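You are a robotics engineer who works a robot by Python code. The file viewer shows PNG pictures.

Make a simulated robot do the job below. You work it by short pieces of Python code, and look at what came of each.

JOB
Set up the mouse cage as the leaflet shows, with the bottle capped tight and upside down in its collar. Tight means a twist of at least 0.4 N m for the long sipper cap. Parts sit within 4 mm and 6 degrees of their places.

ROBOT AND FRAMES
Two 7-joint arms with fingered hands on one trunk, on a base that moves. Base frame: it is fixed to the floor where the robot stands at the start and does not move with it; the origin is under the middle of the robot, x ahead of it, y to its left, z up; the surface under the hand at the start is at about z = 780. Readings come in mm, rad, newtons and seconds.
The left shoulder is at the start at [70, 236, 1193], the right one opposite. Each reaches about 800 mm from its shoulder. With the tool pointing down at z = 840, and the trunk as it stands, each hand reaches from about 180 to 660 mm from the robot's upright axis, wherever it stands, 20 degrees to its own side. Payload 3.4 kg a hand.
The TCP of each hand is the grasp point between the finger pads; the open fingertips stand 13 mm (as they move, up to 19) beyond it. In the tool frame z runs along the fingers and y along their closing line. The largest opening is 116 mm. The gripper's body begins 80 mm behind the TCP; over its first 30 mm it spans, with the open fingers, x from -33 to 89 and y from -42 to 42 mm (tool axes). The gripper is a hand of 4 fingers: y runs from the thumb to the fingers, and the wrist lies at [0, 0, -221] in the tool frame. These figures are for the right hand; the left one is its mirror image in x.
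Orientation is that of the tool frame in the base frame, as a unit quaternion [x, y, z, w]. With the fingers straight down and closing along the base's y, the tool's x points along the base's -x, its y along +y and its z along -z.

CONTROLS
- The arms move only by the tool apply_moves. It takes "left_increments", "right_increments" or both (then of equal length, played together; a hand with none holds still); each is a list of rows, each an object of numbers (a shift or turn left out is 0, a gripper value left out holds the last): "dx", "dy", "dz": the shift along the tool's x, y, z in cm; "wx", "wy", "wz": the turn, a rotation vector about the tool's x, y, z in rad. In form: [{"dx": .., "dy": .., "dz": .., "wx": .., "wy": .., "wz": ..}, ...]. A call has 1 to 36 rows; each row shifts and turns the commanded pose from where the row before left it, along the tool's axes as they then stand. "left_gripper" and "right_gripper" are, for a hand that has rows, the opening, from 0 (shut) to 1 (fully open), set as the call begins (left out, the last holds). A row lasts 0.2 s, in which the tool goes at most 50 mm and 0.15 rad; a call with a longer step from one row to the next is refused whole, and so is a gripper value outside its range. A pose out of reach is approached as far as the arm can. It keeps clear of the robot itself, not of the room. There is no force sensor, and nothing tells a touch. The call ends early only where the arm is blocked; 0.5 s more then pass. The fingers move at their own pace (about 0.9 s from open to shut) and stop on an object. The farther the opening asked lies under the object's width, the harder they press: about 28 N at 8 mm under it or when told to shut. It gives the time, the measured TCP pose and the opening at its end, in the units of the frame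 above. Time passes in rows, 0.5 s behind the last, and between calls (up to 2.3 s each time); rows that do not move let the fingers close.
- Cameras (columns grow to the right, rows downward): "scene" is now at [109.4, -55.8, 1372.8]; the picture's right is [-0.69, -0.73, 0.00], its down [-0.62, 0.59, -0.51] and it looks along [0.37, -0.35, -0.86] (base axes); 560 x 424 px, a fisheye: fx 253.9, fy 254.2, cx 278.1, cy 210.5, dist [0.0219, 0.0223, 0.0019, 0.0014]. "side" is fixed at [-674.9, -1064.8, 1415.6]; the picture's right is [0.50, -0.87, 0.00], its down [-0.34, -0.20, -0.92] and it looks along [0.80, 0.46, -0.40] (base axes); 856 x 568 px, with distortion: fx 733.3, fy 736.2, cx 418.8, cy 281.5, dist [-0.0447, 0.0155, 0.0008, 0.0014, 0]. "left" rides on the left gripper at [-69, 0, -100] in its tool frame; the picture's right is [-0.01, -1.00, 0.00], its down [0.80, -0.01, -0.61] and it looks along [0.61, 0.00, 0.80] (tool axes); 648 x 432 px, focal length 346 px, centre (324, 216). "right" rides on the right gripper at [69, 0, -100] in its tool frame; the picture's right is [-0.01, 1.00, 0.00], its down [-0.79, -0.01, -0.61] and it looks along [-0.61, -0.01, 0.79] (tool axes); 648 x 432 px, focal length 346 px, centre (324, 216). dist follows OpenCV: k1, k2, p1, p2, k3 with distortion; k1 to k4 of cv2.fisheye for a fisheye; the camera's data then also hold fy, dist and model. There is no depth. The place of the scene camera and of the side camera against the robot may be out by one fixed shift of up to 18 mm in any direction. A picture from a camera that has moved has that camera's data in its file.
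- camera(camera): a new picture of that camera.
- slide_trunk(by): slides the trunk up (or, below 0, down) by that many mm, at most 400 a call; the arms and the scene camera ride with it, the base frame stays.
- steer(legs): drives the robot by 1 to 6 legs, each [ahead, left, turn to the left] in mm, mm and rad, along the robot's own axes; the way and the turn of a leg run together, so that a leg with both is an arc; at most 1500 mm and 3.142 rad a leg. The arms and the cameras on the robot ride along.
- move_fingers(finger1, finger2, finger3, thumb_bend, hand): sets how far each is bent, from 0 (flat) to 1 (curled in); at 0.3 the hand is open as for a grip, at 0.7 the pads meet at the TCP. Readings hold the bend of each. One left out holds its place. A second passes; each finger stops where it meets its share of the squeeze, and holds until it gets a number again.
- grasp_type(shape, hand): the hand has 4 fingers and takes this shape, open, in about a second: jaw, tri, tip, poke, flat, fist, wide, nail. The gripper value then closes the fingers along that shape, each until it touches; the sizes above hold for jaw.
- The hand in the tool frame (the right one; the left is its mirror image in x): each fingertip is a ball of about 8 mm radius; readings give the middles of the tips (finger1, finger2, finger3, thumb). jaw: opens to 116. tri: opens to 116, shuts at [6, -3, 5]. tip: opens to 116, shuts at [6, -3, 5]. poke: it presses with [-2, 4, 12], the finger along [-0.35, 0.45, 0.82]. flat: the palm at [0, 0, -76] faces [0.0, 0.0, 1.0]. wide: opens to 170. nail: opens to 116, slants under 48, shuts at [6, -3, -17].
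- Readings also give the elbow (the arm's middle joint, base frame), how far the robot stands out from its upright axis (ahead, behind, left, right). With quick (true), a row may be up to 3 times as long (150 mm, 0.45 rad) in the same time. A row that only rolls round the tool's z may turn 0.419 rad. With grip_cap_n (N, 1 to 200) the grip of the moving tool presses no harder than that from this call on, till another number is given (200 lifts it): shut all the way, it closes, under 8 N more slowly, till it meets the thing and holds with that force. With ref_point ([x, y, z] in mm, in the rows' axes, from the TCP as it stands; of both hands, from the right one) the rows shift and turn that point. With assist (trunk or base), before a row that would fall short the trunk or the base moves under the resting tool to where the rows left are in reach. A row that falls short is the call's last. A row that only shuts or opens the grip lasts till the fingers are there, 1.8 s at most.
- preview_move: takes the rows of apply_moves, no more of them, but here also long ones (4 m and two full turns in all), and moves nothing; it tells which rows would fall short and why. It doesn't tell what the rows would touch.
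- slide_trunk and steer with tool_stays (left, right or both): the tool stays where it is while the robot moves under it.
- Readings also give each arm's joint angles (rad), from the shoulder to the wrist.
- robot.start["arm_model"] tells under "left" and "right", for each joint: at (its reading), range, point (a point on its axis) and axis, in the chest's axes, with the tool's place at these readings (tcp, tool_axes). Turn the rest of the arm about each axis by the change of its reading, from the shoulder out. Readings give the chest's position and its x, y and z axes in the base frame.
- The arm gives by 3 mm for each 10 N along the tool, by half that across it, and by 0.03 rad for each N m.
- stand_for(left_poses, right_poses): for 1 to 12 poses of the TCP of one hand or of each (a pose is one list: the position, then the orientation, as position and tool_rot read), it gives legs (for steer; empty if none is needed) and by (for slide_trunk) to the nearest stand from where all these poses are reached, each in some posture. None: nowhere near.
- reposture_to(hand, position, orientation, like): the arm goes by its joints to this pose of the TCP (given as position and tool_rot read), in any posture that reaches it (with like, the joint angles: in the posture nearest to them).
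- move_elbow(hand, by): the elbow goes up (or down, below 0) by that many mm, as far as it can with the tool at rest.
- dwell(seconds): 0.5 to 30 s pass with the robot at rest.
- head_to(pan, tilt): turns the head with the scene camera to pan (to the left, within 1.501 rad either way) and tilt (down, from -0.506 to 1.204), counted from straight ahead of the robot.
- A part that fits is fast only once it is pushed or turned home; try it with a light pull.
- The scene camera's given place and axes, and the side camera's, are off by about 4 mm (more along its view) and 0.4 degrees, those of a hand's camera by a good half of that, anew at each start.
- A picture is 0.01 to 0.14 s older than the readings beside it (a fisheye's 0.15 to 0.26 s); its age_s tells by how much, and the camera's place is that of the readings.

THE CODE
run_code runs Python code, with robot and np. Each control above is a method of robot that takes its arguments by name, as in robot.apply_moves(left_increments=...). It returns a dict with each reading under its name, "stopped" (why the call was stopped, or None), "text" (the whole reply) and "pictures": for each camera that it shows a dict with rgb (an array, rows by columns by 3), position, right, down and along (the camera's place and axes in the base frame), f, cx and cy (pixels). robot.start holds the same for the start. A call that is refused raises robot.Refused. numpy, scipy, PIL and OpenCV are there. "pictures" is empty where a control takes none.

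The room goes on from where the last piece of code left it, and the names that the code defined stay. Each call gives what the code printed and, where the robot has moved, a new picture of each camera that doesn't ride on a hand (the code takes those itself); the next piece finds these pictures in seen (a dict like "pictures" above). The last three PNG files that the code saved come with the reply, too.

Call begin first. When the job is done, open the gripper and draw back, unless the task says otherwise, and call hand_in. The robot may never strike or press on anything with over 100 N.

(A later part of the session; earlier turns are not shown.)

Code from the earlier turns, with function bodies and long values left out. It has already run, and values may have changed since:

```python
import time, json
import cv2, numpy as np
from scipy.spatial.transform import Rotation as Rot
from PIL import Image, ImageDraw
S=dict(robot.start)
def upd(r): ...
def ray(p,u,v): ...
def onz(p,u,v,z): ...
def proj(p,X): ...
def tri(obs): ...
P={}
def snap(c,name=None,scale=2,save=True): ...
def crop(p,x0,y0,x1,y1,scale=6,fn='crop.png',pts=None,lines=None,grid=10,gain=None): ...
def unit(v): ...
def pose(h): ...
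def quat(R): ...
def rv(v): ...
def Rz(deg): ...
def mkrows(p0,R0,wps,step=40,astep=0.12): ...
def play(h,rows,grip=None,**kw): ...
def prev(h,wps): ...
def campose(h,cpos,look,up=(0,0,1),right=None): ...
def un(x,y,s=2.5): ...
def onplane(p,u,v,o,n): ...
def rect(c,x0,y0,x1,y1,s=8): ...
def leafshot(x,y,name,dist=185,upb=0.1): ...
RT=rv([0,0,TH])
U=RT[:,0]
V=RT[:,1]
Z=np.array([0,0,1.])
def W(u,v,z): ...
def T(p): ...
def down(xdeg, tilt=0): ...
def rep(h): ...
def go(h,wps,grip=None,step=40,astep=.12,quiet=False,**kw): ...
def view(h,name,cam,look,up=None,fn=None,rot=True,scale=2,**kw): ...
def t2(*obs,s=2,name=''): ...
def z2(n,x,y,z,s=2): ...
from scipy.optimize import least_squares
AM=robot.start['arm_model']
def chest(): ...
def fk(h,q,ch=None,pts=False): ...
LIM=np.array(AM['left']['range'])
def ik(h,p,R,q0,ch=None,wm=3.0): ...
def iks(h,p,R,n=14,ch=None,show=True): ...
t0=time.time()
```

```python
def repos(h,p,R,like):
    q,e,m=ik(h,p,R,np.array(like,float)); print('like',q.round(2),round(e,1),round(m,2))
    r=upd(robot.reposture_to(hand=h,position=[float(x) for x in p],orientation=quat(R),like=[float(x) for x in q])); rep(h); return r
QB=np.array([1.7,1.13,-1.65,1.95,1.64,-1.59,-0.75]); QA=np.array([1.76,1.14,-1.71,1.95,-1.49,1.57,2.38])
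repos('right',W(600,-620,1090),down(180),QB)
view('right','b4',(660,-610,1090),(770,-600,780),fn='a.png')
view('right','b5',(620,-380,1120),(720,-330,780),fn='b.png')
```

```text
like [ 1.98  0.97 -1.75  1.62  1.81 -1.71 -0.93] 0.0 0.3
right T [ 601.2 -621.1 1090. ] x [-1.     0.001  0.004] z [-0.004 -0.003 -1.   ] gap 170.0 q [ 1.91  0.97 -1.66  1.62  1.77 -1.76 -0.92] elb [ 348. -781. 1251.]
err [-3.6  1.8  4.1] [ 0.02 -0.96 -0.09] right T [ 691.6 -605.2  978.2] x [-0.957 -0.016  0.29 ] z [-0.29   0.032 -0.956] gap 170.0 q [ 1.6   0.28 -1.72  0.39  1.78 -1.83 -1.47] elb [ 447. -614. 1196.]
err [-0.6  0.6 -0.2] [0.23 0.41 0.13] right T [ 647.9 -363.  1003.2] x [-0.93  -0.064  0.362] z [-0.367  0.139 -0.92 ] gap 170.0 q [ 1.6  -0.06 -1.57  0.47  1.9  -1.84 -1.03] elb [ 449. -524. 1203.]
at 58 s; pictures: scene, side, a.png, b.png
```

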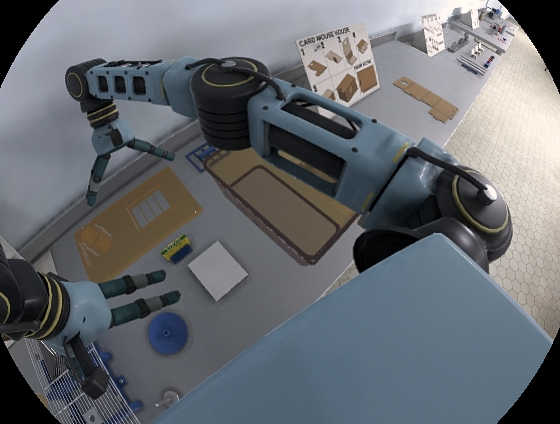

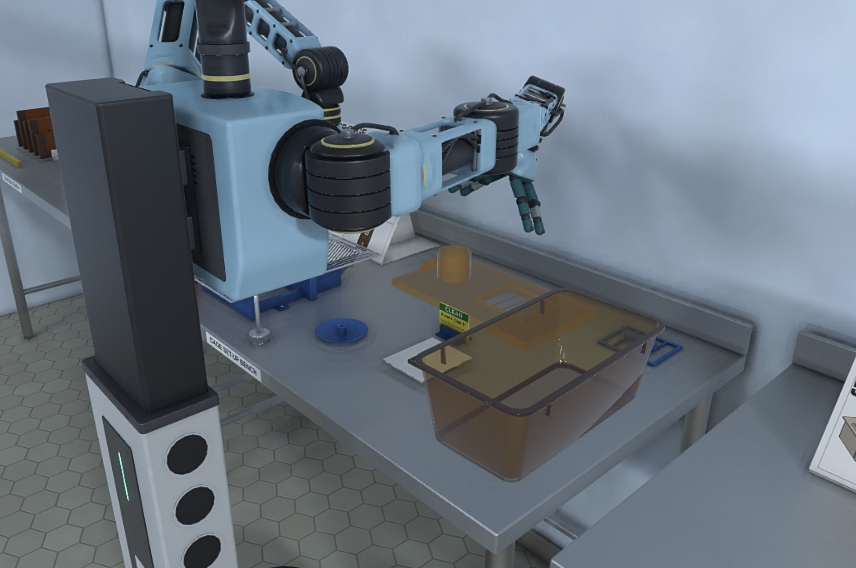

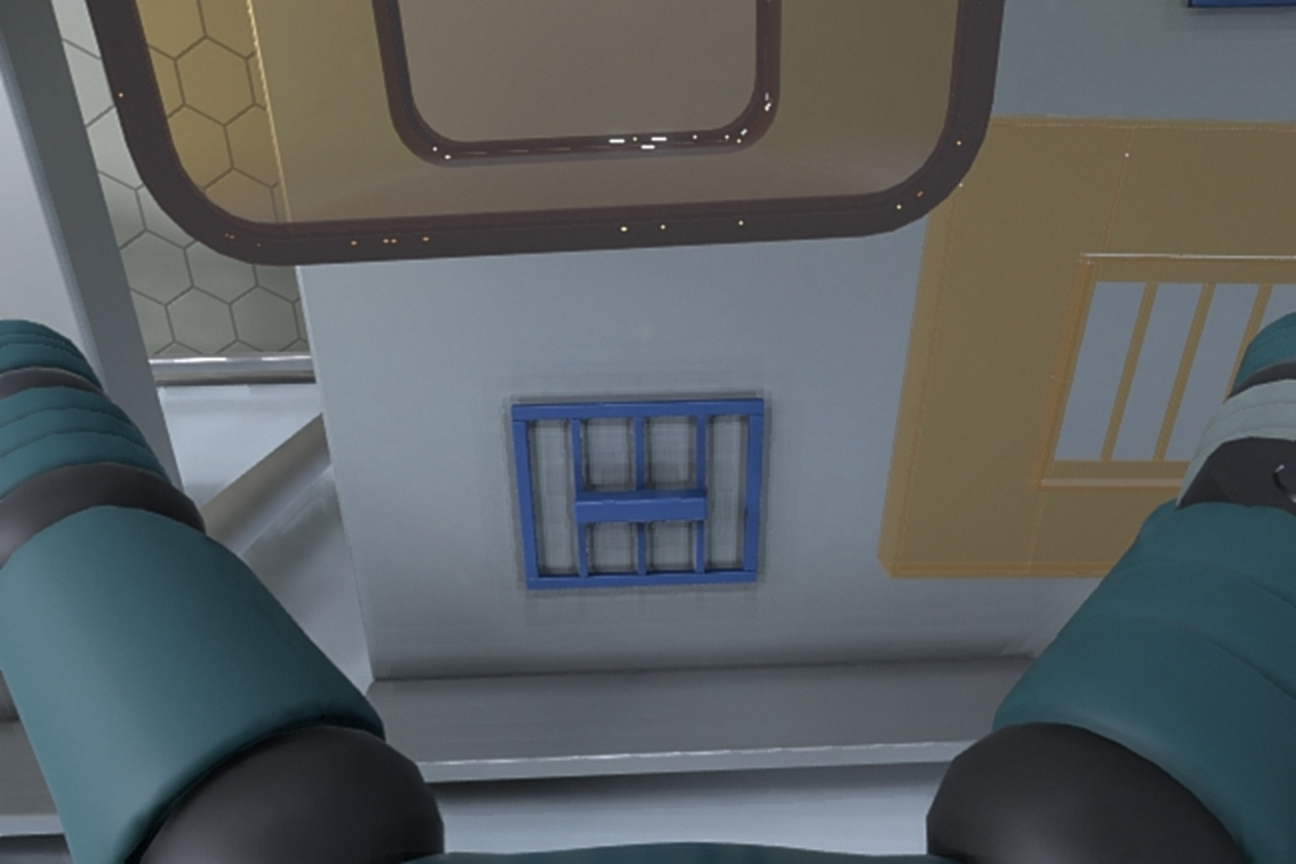

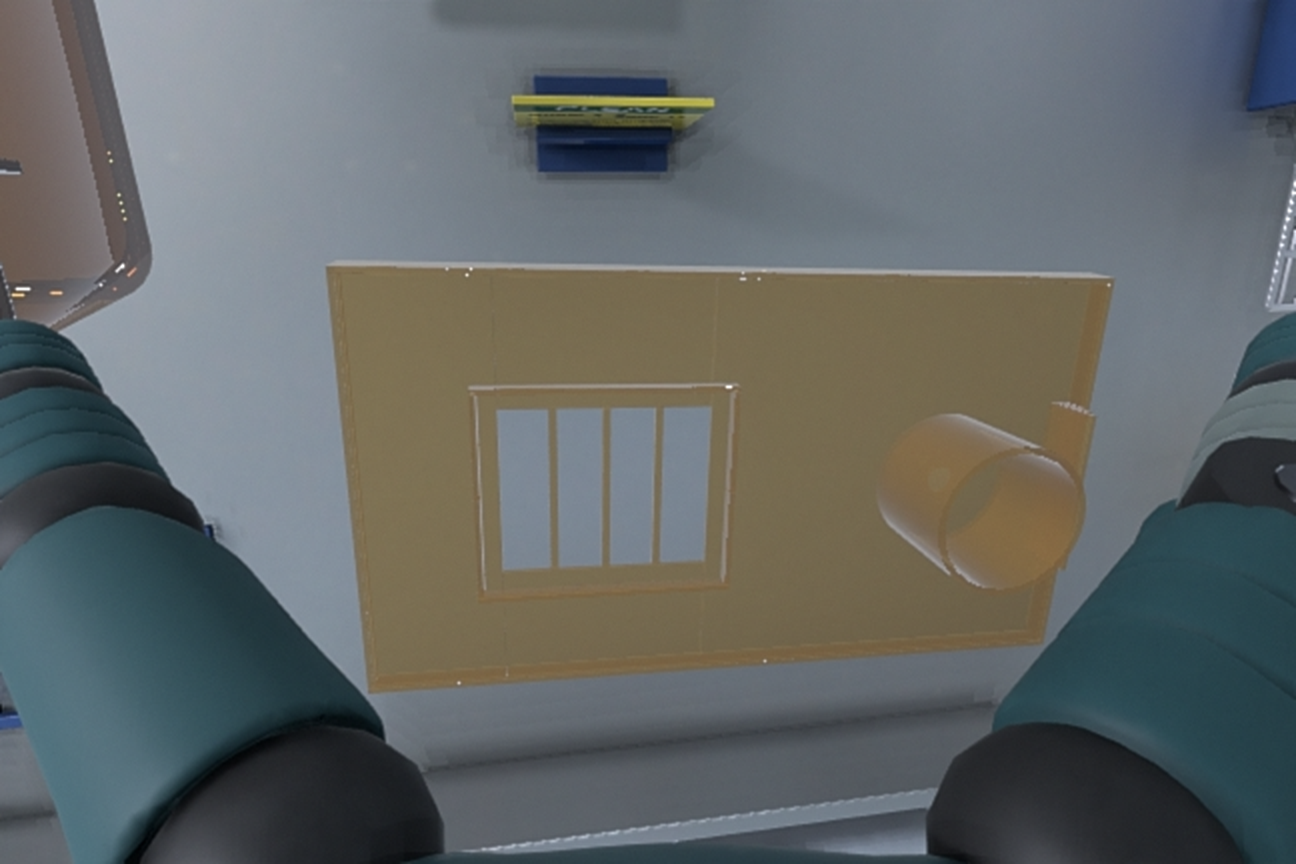

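```python
view('right','b6',(560,-230,1080),(720,-230,790),fn='a.png')
view('right','b7',(330,-400,1000),(520,-380,790),fn='b.png')
snap('scene','s1',save=False);snap('side','d1',save=False)
print(S['robot x, y, heading'],S['chest position'])
```

```text
err [ 0.4 -0.7  0.5] [-0.03  0.13  0.13] right T [ 614.  -231.5  971.9] x [-0.989 -0.01   0.15 ] z [-0.15  -0.001 -0.989] gap 170.0 q [ 1.6  -0.37 -1.67  0.49  1.78 -1.64 -0.72] elb [ 423. -444. 1198.]
err [-1.5 -1.6 -3.8] [ 0.03 -0.37  0.01] right T [ 405.3 -393.5  902.9] x [-0.996  0.    -0.088] z [ 0.088  0.095 -0.992] gap 170.0 q [ 1.72  0.6  -1.98  2.39  1.31 -1.19  0.25] elb [ 417. -700. 1220.]
[-0.7, -349.6, -0.327] [1.4, -350.3, 1195.3]
at 62 s; pictures: scene, side, a.png, b.png
```

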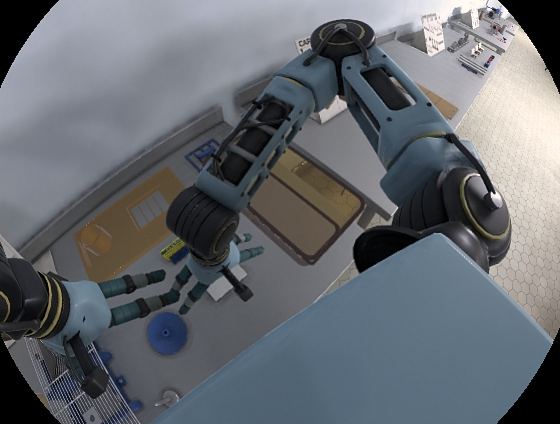

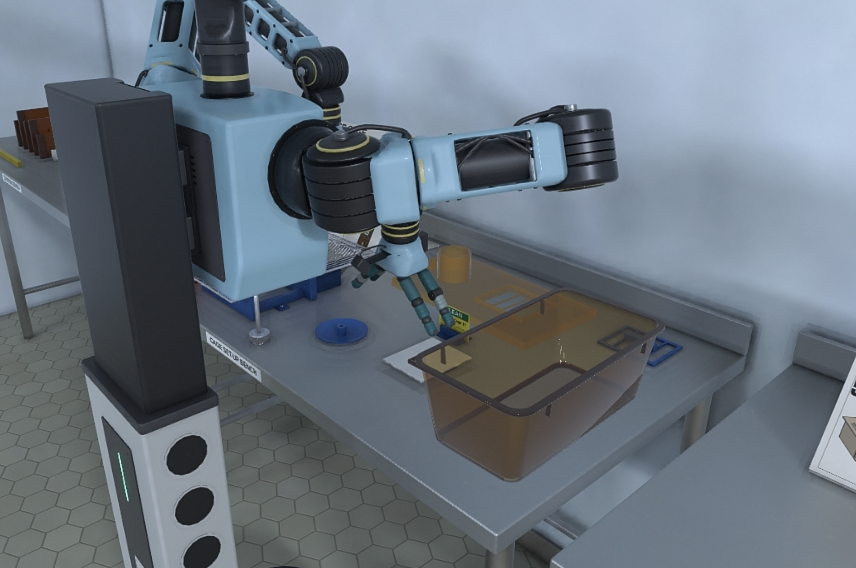

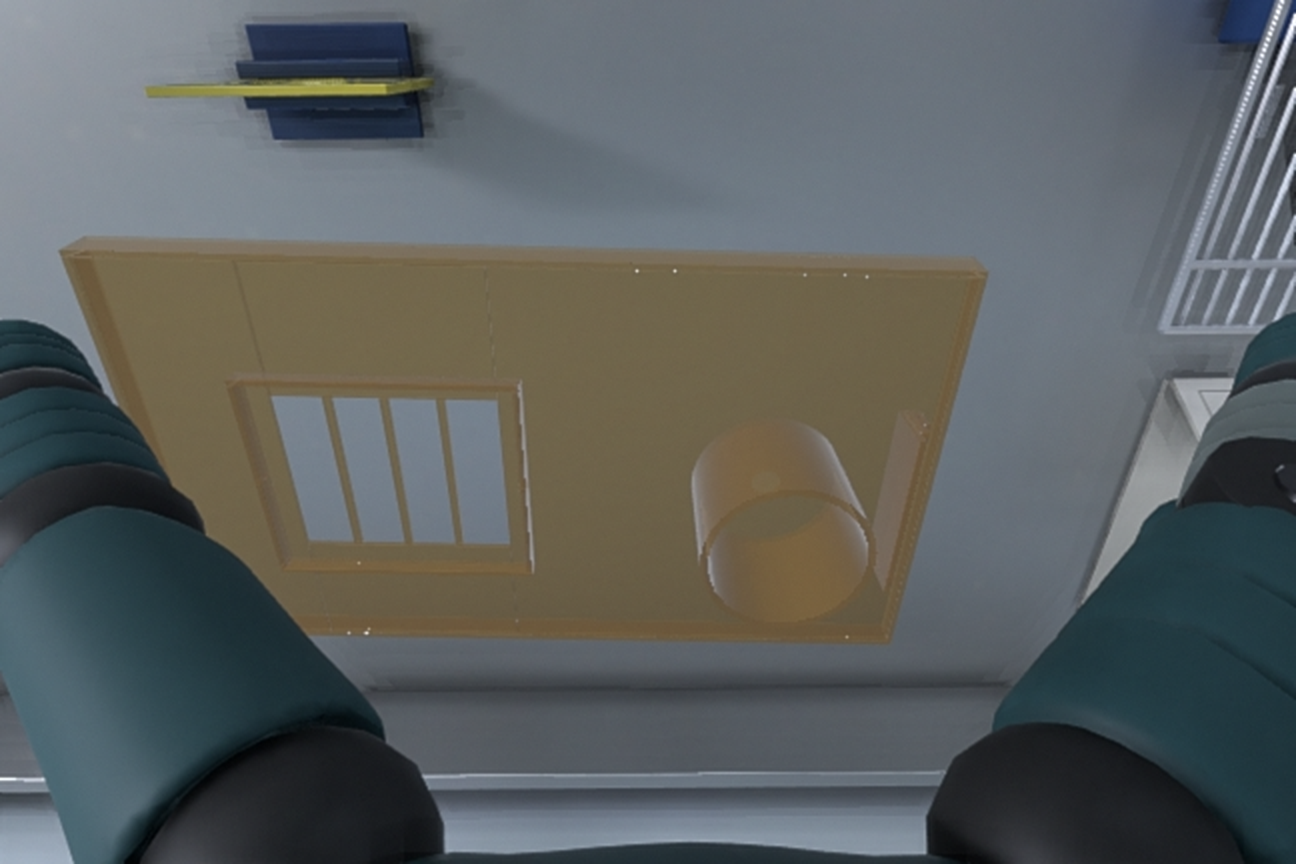

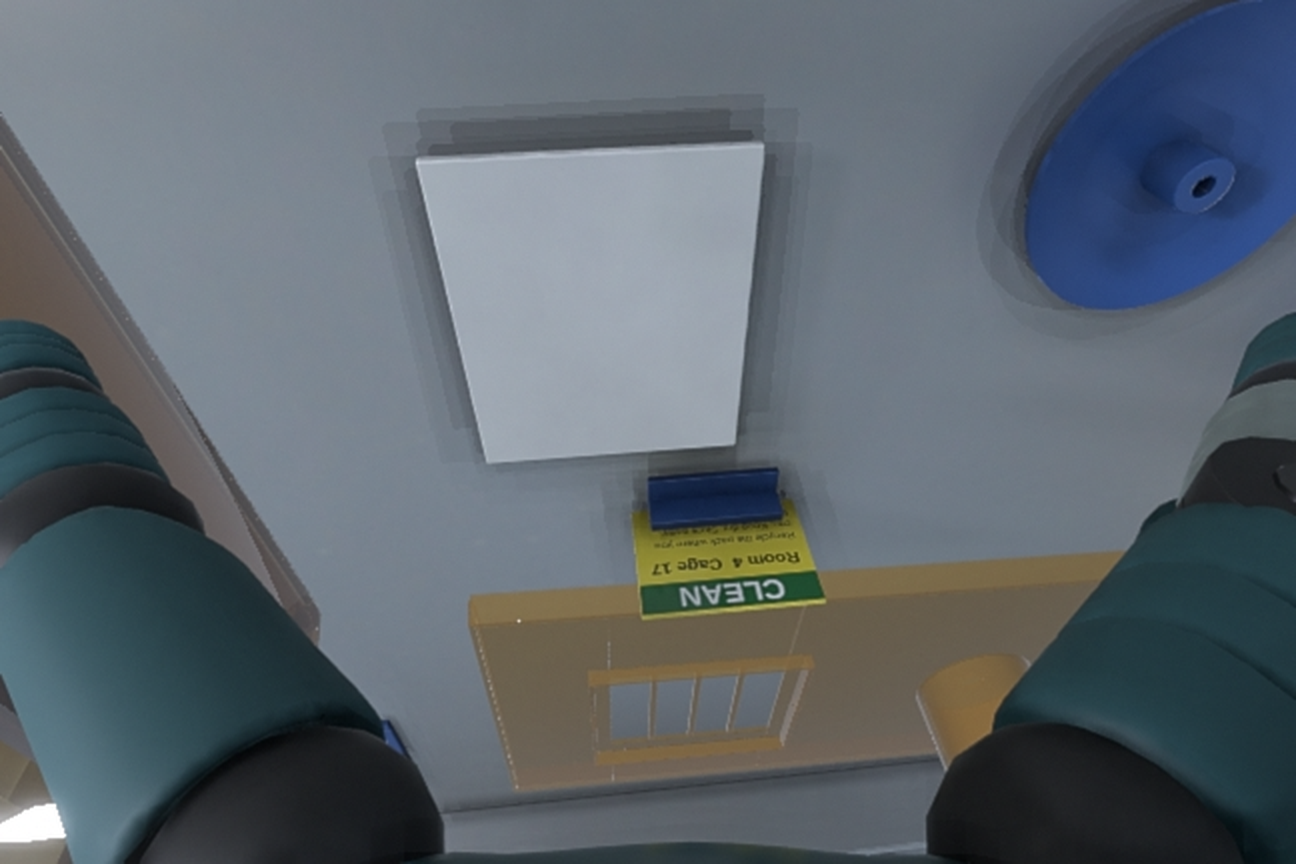

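```python
p,R=pose('right'); go('right',(p+W(60,-60,130),down(180)))
t2(('b2',928,274),('b3',902,246),('b7',416,158),name='filt NR')
t2(('b2',1080,272),('b3',1091,236),('b7',764,143),name='filt NL')
t2(('b2',927,453),('b3',897,445),('b7',487,463),name='filt FR')
t2(('b2',1076,451),('b3',1080,448),('b7',735,444),name='filt FL')
t2(('b5',512,100),('b6',146,92),('b7',643,617),name='card top R')
t2(('b5',714,103),('b6',387,89),('b7',825,602),name='card top L')
t2(('b5',327,266),('b6',61,251),('b7',469,627),name='top NR')
t2(('b5',1113,278),('b6',988,272),name='top NL')
t2(('b5',1044,643),('b6',890,643),name='top FL')
t2(('b5',369,693),('b4',892,578),('b7',516,790),name='top FR')
t2(('b5',1012,518),('b6',786,556),name='collar top')
t2(('b5',470,386),('b6',226,381),('b4',1083,256),name='win NR')
t2(('b5',739,384),('b6',521,381),name='win NL')
t2(('b5',728,584),('b6',534,573),name='win FL')
t2(('b5',479,601),('b6',281,570),('b4',1035,489),name='win FR')
t2(('b5',497,409),('b6',272,395),('b4',1097,282),name='open NR')
t2(('b5',711,405),('b6',498,401),name='open NL')
t2(('b5',704,561),('b6',509,545),name='open FL')
t2(('b5',503,571),('b6',309,541),('b4',1055,459),name='open FR')
t2(('b1',875,65),('b2',853,12),name='tub sq')
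t2(('b4',512,405),('b2',613,775),('b3',579,743),name='frame NR')
t2(('b4',764,399),('b2',779,774),('b3',737,762),name='frame NL')
print(z2('b4',527,590,783),z2('b4',757,581,783))
print('wall', z2('b4',400,679,780),z2('b4',1000,659,780),z2('b6',400,689,780), 'tabR',z2('b4',370,670,780),z2('b4',300,270,780))
print(tri([(P['b6'],(400+.5)/2,(779)/2),(P['b4'],300,388)]))
```

```text
err [1.7 0.1 1.4] [-0.11 -0.02  0.03] right T [ 467.  -453.4 1034.3] x [-1.    -0.001 -0.   ] z [ 0.    -0.002 -1.   ] gap 170.0 q [ 1.98  0.79 -1.76  2.2   1.85 -1.49 -0.21] elb [ 376. -744. 1273.]
filt NR [ 402.4 -450.5  792. ] [0.9 1.1] [-0.3 -0.2] [-2.1 -2.4]
filt NL [ 401.1 -350.9  795. ] [0.7 0.7] [ 0.4 -0.5] [-1.9 -1.2]
filt FR [ 522.1 -448.9  794.8] [1.2 0.9] [-0.2 -0.2] [-1.7 -1.3]
filt FL [ 520.2 -349.2  795.8] [0.8 0.5] [ 0.3 -0.3] [-1.5 -0.7]
card top R [ 572.  -389.3  839.5] [ 0.  -1.1] [-0.2  1.7] [ 0.2 -0.6]
card top L [ 571.1 -313.9  839.8] [ 0.  -1.1] [-0.7  2.1] [ 0.7 -0.8]
top NR [ 632.3 -472.3  797.9] [-0.2 -0.6] [-1.1  1.2] [ 0.8 -0.9]
top NL [641.1 -88.3 792.1] [-0.3 -0.4] [0.3 0.6]
top FL [854.4 -93.4 794. ] [-0.8 -0.8] [0.6 1. ]
top FR [ 845.7 -477.4  796.2] [ 0.4 -0.7] [0.2 0.7] [-0.4  0.1]
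collar top [ 743.9 -173.6  853.5] [-0.9 -1. ] [0.6 1.2]
win NR [ 686.6 -416.9  802. ] [-1.4  0.4] [ 0.9 -0.8] [1.  0.2]
win NL [ 689.6 -288.3  797.8] [-0.3 -0.6] [0.3 0.7]
win FL [ 797.1 -290.8  800.4] [0. 0.] [-0. -0.]
win FR [ 793.  -418.9  804.4] [-0.5 -0.9] [0.4 0.6] [0.1 0.3]
open NR [ 698.6 -404.4  794.2] [ 0.4 -0.8] [-0.2  0.7] [-0.4  0.2]
open NL [ 701.1 -300.8  793.7] [-0.1 -0.2] [0.1 0.2]
open FL [ 784.8 -303.2  794.5] [-0.5 -0.8] [0.4 0.9]
open FR [ 782.  -406.5  795.1] [ 0.2 -1.2] [-0.1  0.9] [-0.3  0.4]
tub sq [ 299.4 -542.1  920.8] [-0.4  0.1] [ 0.4 -0.2]
frame NR [ 756.  -664.3  779.3] [ 0.2 -0.1] [-0.   1.2] [-0.  -1.1]
frame NL [ 754.  -545.   779.4] [-0.6 -0.7] [0.  0.2] [0.3 0.4]
[ 856.1 -663.4  783. ] [ 853.5 -543.3  783. ]
wall [ 913.2 -737.   780. ] [ 909.5 -402.7  780. ] [ 907.7 -385.8  780. ] tabR [ 906.7 -752.4  780. ] [ 692.5 -752.4  780. ]
(array([ 1202.004, -1058.805,   391.355]), [array([ -7.7, -18.6]), array([10.4, 20.6])])
at 63 s; pictures: scene, side
```

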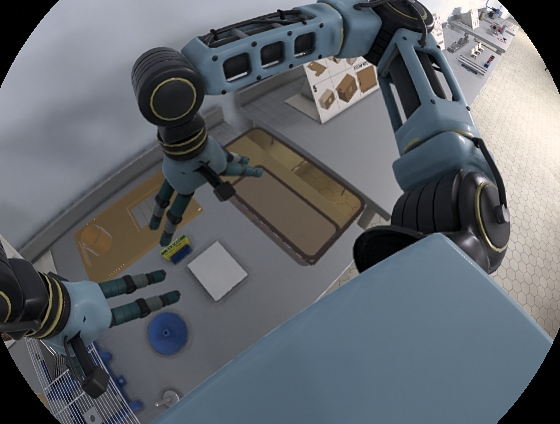

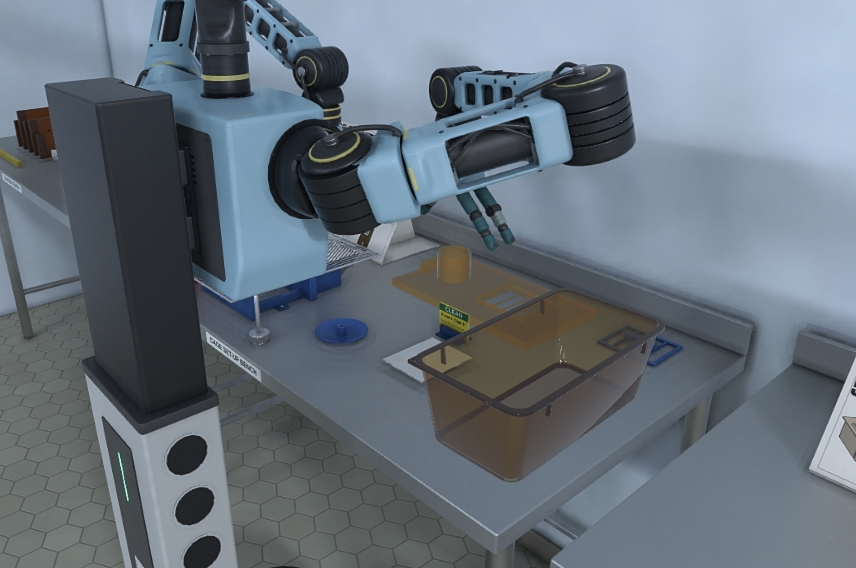

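```python
from scipy.ndimage import map_coordinates, gaussian_filter1d
def ortho(c,z,u0,u1,v0,v1,s=3,fn=None,grid=20,pts=None,lines=None,gain=False):
    # top view: up = +u, left = +v
    if isinstance(c,str): c=P[c]
    us=u1-(np.arange(int((u1-u0)*s))+.5)/s; vs=v1-(np.arange(int((v1-v0)*s))+.5)/s
    G=us[:,None,None]*U+vs[None,:,None]*V+z*Z
    uv=proj(c,G.reshape(-1,3)).reshape(len(us),len(vs),2).astype(np.float32)
    a=cv2.remap(c['rgb'],uv[...,0],uv[...,1],cv2.INTER_CUBIC)
    if gain:
        a=a.astype(float); lo,hi=np.percentile(a,0.5),np.percentile(a,99.5); a=np.clip((a-lo)/(hi-lo)*255,0,255).astype(np.uint8)
    im=Image.fromarray(a); d=ImageDraw.Draw(im); F=lambda q:((v1-q[1])*s,(u1-q[0])*s)
    if grid:
        for u in range(int(np.ceil(u0/grid))*grid,int(u1),grid):
            y=(u1-u)*s; d.line([(0,y),(8,y)],fill=(255,255,0)); d.text((10,y-5),str(u),fill=(255,255,0))
        for v in range(int(np.ceil(v0/grid))*grid,int(v1),grid):
            x=(v1-v)*s; d.line([(x,0),(x,8)],fill=(255,255,0)); d.text((x-10,10),str(v),fill=(255,255,0))
    for q in (pts or []):
        x,y=F(q); d.line([(x-6,y),(x+6,y)],fill=(255,0,0)); d.line([(x,y-6),(x,y+6)],fill=(255,0,0))
    for L in (lines or []): d.line([F(q) for q in L],fill=(0,255,0))
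    if fn: im.save(fn)
    return im
def hcat(ims,fn):
    w=sum(i.width for i in ims);h=max(i.height for i in ims);o=Image.new('RGB',(w,h));x=0
    for i in ims:o.paste(i,(x,0));x+=i.width
    o.save(fn)
def edgepts(c,X,rng=4,sign=0,chan=None):
    # X: polyline Nx3 in table frame -> subpixel edge points near its projection
    if isinstance(c,str): c=P[c]
    g=c['rgb'].astype(float); uv=proj(c,X@RT.T); t=np.gradient(uv,axis=0); t/=np.linalg.norm(t,axis=1)[:,None]; n=np.stack([-t[:,1],t[:,0]],1)
    s=np.arange(-rng,rng+.01,.25); out=[];st=[]
    for q,nn in zip(uv,n):
        xy=q+s[:,None]*nn
        if xy.min()<1 or xy[:,0].max()>g.shape[1]-2 or xy[:,1].max()>g.shape[0]-2: out.append([np.nan]*2);st.append(0);continue
        pr=np.stack([map_coordinates(g[...,k],[xy[:,1],xy[:,0]],order=1) for k in range(3)],1)
        d=gaussian_filter1d(pr,2.5,axis=0,order=1,mode='nearest')*4
        m=np.linalg.norm(d,axis=1) if chan is None else (d@np.array(chan))*(sign or 1)
        if chan is not None and sign==0: m=np.abs(m)
        i=int(np.argmax(m[2:-2]))+2; den=m[i-1]-2*m[i]+m[i+1]; o=0.5*(m[i-1]-m[i+1])/den if den<0 else 0
        out.append(q+(s[i]+np.clip(o,-1,1)*.25)*nn); st.append(m[i])
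    return np.array(out),n,np.array(st)
def fitmodel(fn,x0,views,rngs=(5,3,2),free=None,minst=4,**kw):
    # fn(x)-> list of polylines (table frame); views: list of names or (name,[indices])
    x=np.array(x0,float); free=list(range(len(x))) if free is None else free
    for rg in rngs:
        data=[]
        for vw in views:
            n_,idx=(vw,None) if isinstance(vw,str) else vw
            for i,L in enumerate(fn(x)):
                if idx is not None and i not in idx: continue
                e,n,st=edgepts(n_,L,rg,**kw); ok=np.isfinite(e[:,0])&(st>minst)
                if ok.sum(): data.append((n_,i,ok,e[ok],n[ok]))
        def res(y,split=False):
            xx=x.copy(); xx[free]=y; Ls=fn(xx)
            r=[((np.atleast_2d(proj(P[n_],Ls[i][ok]@RT.T))-e)*n).sum(1) for n_,i,ok,e,n in data]
            return r if split else np.concatenate(r)
        s=least_squares(res,x[free],loss='cauchy',f_scale=.4); x[free]=s.x
    rr=res(s.x,True); d={}
    for (n_,i,*_),r in zip(data,rr): d.setdefault(n_,[]).append(round(float(np.median(r)),1))
    print('fit',x.round(2),'mad',np.median(np.abs(s.fun)).round(2),d)
    return x
def rectL(cu,cv,z,ang,L,Wd,m=.85,n=20):
    R=Rz(ang); t=np.linspace(-m,m,n); o=np.array([cu,cv,z]); e=np.ones(n); zz=0*e
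    return [np.stack(a,1)@R.T+o for a in((e*L/2,t*Wd/2,zz),(-t*L/2,e*Wd/2,zz),(-e*L/2,-t*Wd/2,zz),(t*L/2,-e*Wd/2,zz))]
tub=fitmodel(lambda x:rectL(*x,m=.7),[484,-638,920,1.5,368,198],[('b1',[1,2,3]),'b2',('b3',[0,1,3]),('b4',[0])],rngs=(8,4,2))
hcat([ortho('b2',920,280,690,-760,-520,3,lines=rectL(*tub,m=1)),ortho('b2',783,280,690,-760,-520,3)],'a.png')
```

```text
fit [ 485.69 -636.94  913.77    2.59  373.44  193.48] mad 0.35 {'b1': [-0.8, 0.2, 0.9], 'b2': [0.4, 0.1, -0.8, -0.3], 'b3': [-0.2, 0.7, 0.0], 'b4': [-0.1]}
at 63 s; pictures: a.png
```

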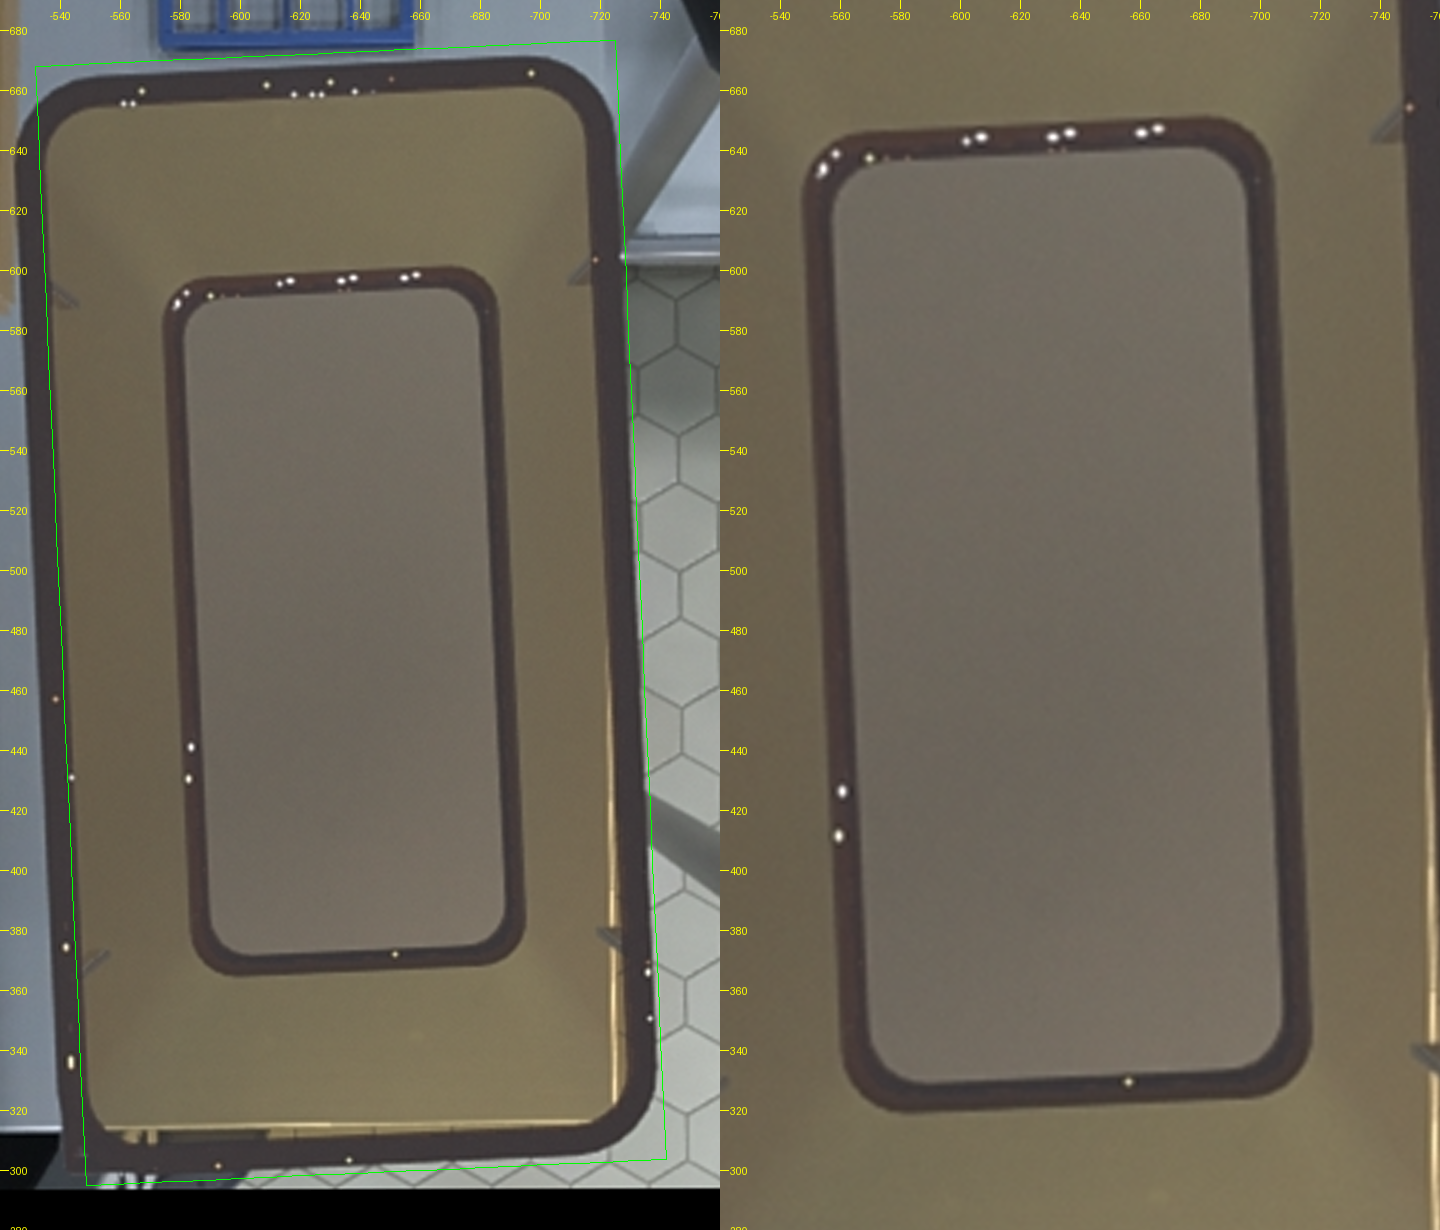

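```python
vw=[('b1',[1,2,3]),'b2',('b3',[0,1,3]),('b4',[0])]
tub=fitmodel(lambda x:rectL(*x,m=.7),[485,-634,920,2.5,368,198],vw,rngs=(5,3,2),chan=(.6,.6,.6),sign=1)
tubi=fitmodel(lambda x:rectL(*x,m=.7),[485,-634,920,2.5,350,180],vw,rngs=(4,3,2),chan=(.6,.6,.6),sign=-1)
tubf=fitmodel(lambda x:rectL(*x,m=.7),[485,-634,783,2.5,307,138],['b1','b2',('b3',[0,2,3]),('b4',[0])],rngs=(4,3,2),chan=(.6,.6,.6),sign=-1)
tubfo=fitmodel(lambda x:rectL(*x,m=.7),[485,-634,783,2.5,326,156],['b1','b2',('b3',[0,2,3]),('b4',[0])],rngs=(4,3,2),chan=(.6,.6,.6),sign=1)
def lrect(name,x0,y0,x1,y1,s=12,fn=None):
    a=rect(P[name],x0,y0,x1,y1,s); g=(a/255.)**0.75*255*1.15
    im=Image.fromarray(np.clip(g,0,255).astype(np.uint8)); 
    if fn: im.save(fn)
    return im
lrect('lf23',200,175,315,270,14,'a.png'); lrect('lf48',298,175,413,270,14,'b.png'); lrect('lfB',250,5,410,100,11,'c.png')
```

```text
fit [ 485.35 -631.68  913.4     2.58  373.76  204.45] mad 0.29 {'b1': [-0.7, 0.3, 1.0], 'b2': [0.3, 0.3, -0.7, -0.2], 'b3': [-0.2, 0.0, -0.0], 'b4': [-0.0]}
fit [ 485.59 -631.4   914.06    2.49  352.51  182.17] mad 0.36 {'b1': [-0.8, 0.2, 0.3], 'b2': [0.8, 0.1, -0.6, -0.9], 'b3': [0.1, 0.6, -0.1], 'b4': [-0.1]}
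fit [ 485.29 -631.71  783.81    2.54  306.96  137.73] mad 0.19 {'b1': [0.1, -0.3, 0.1, 0.3], 'b2': [0.2, 0.5, -0.5, -0.7], 'b3': [-0.1, 0.1, -0.0], 'b4': [-0.0]}
fit [ 485.39 -631.7   785.61    2.54  325.71  156.33] mad 0.21 {'b1': [-0.0, -0.3, 0.1, 0.3], 'b2': [0.2, 0.5, -0.5, -0.6], 'b3': [-0.1, 0.1, -0.1], 'b4': [-0.0]}
at 63 s; pictures: a.png, b.png, c.png
```

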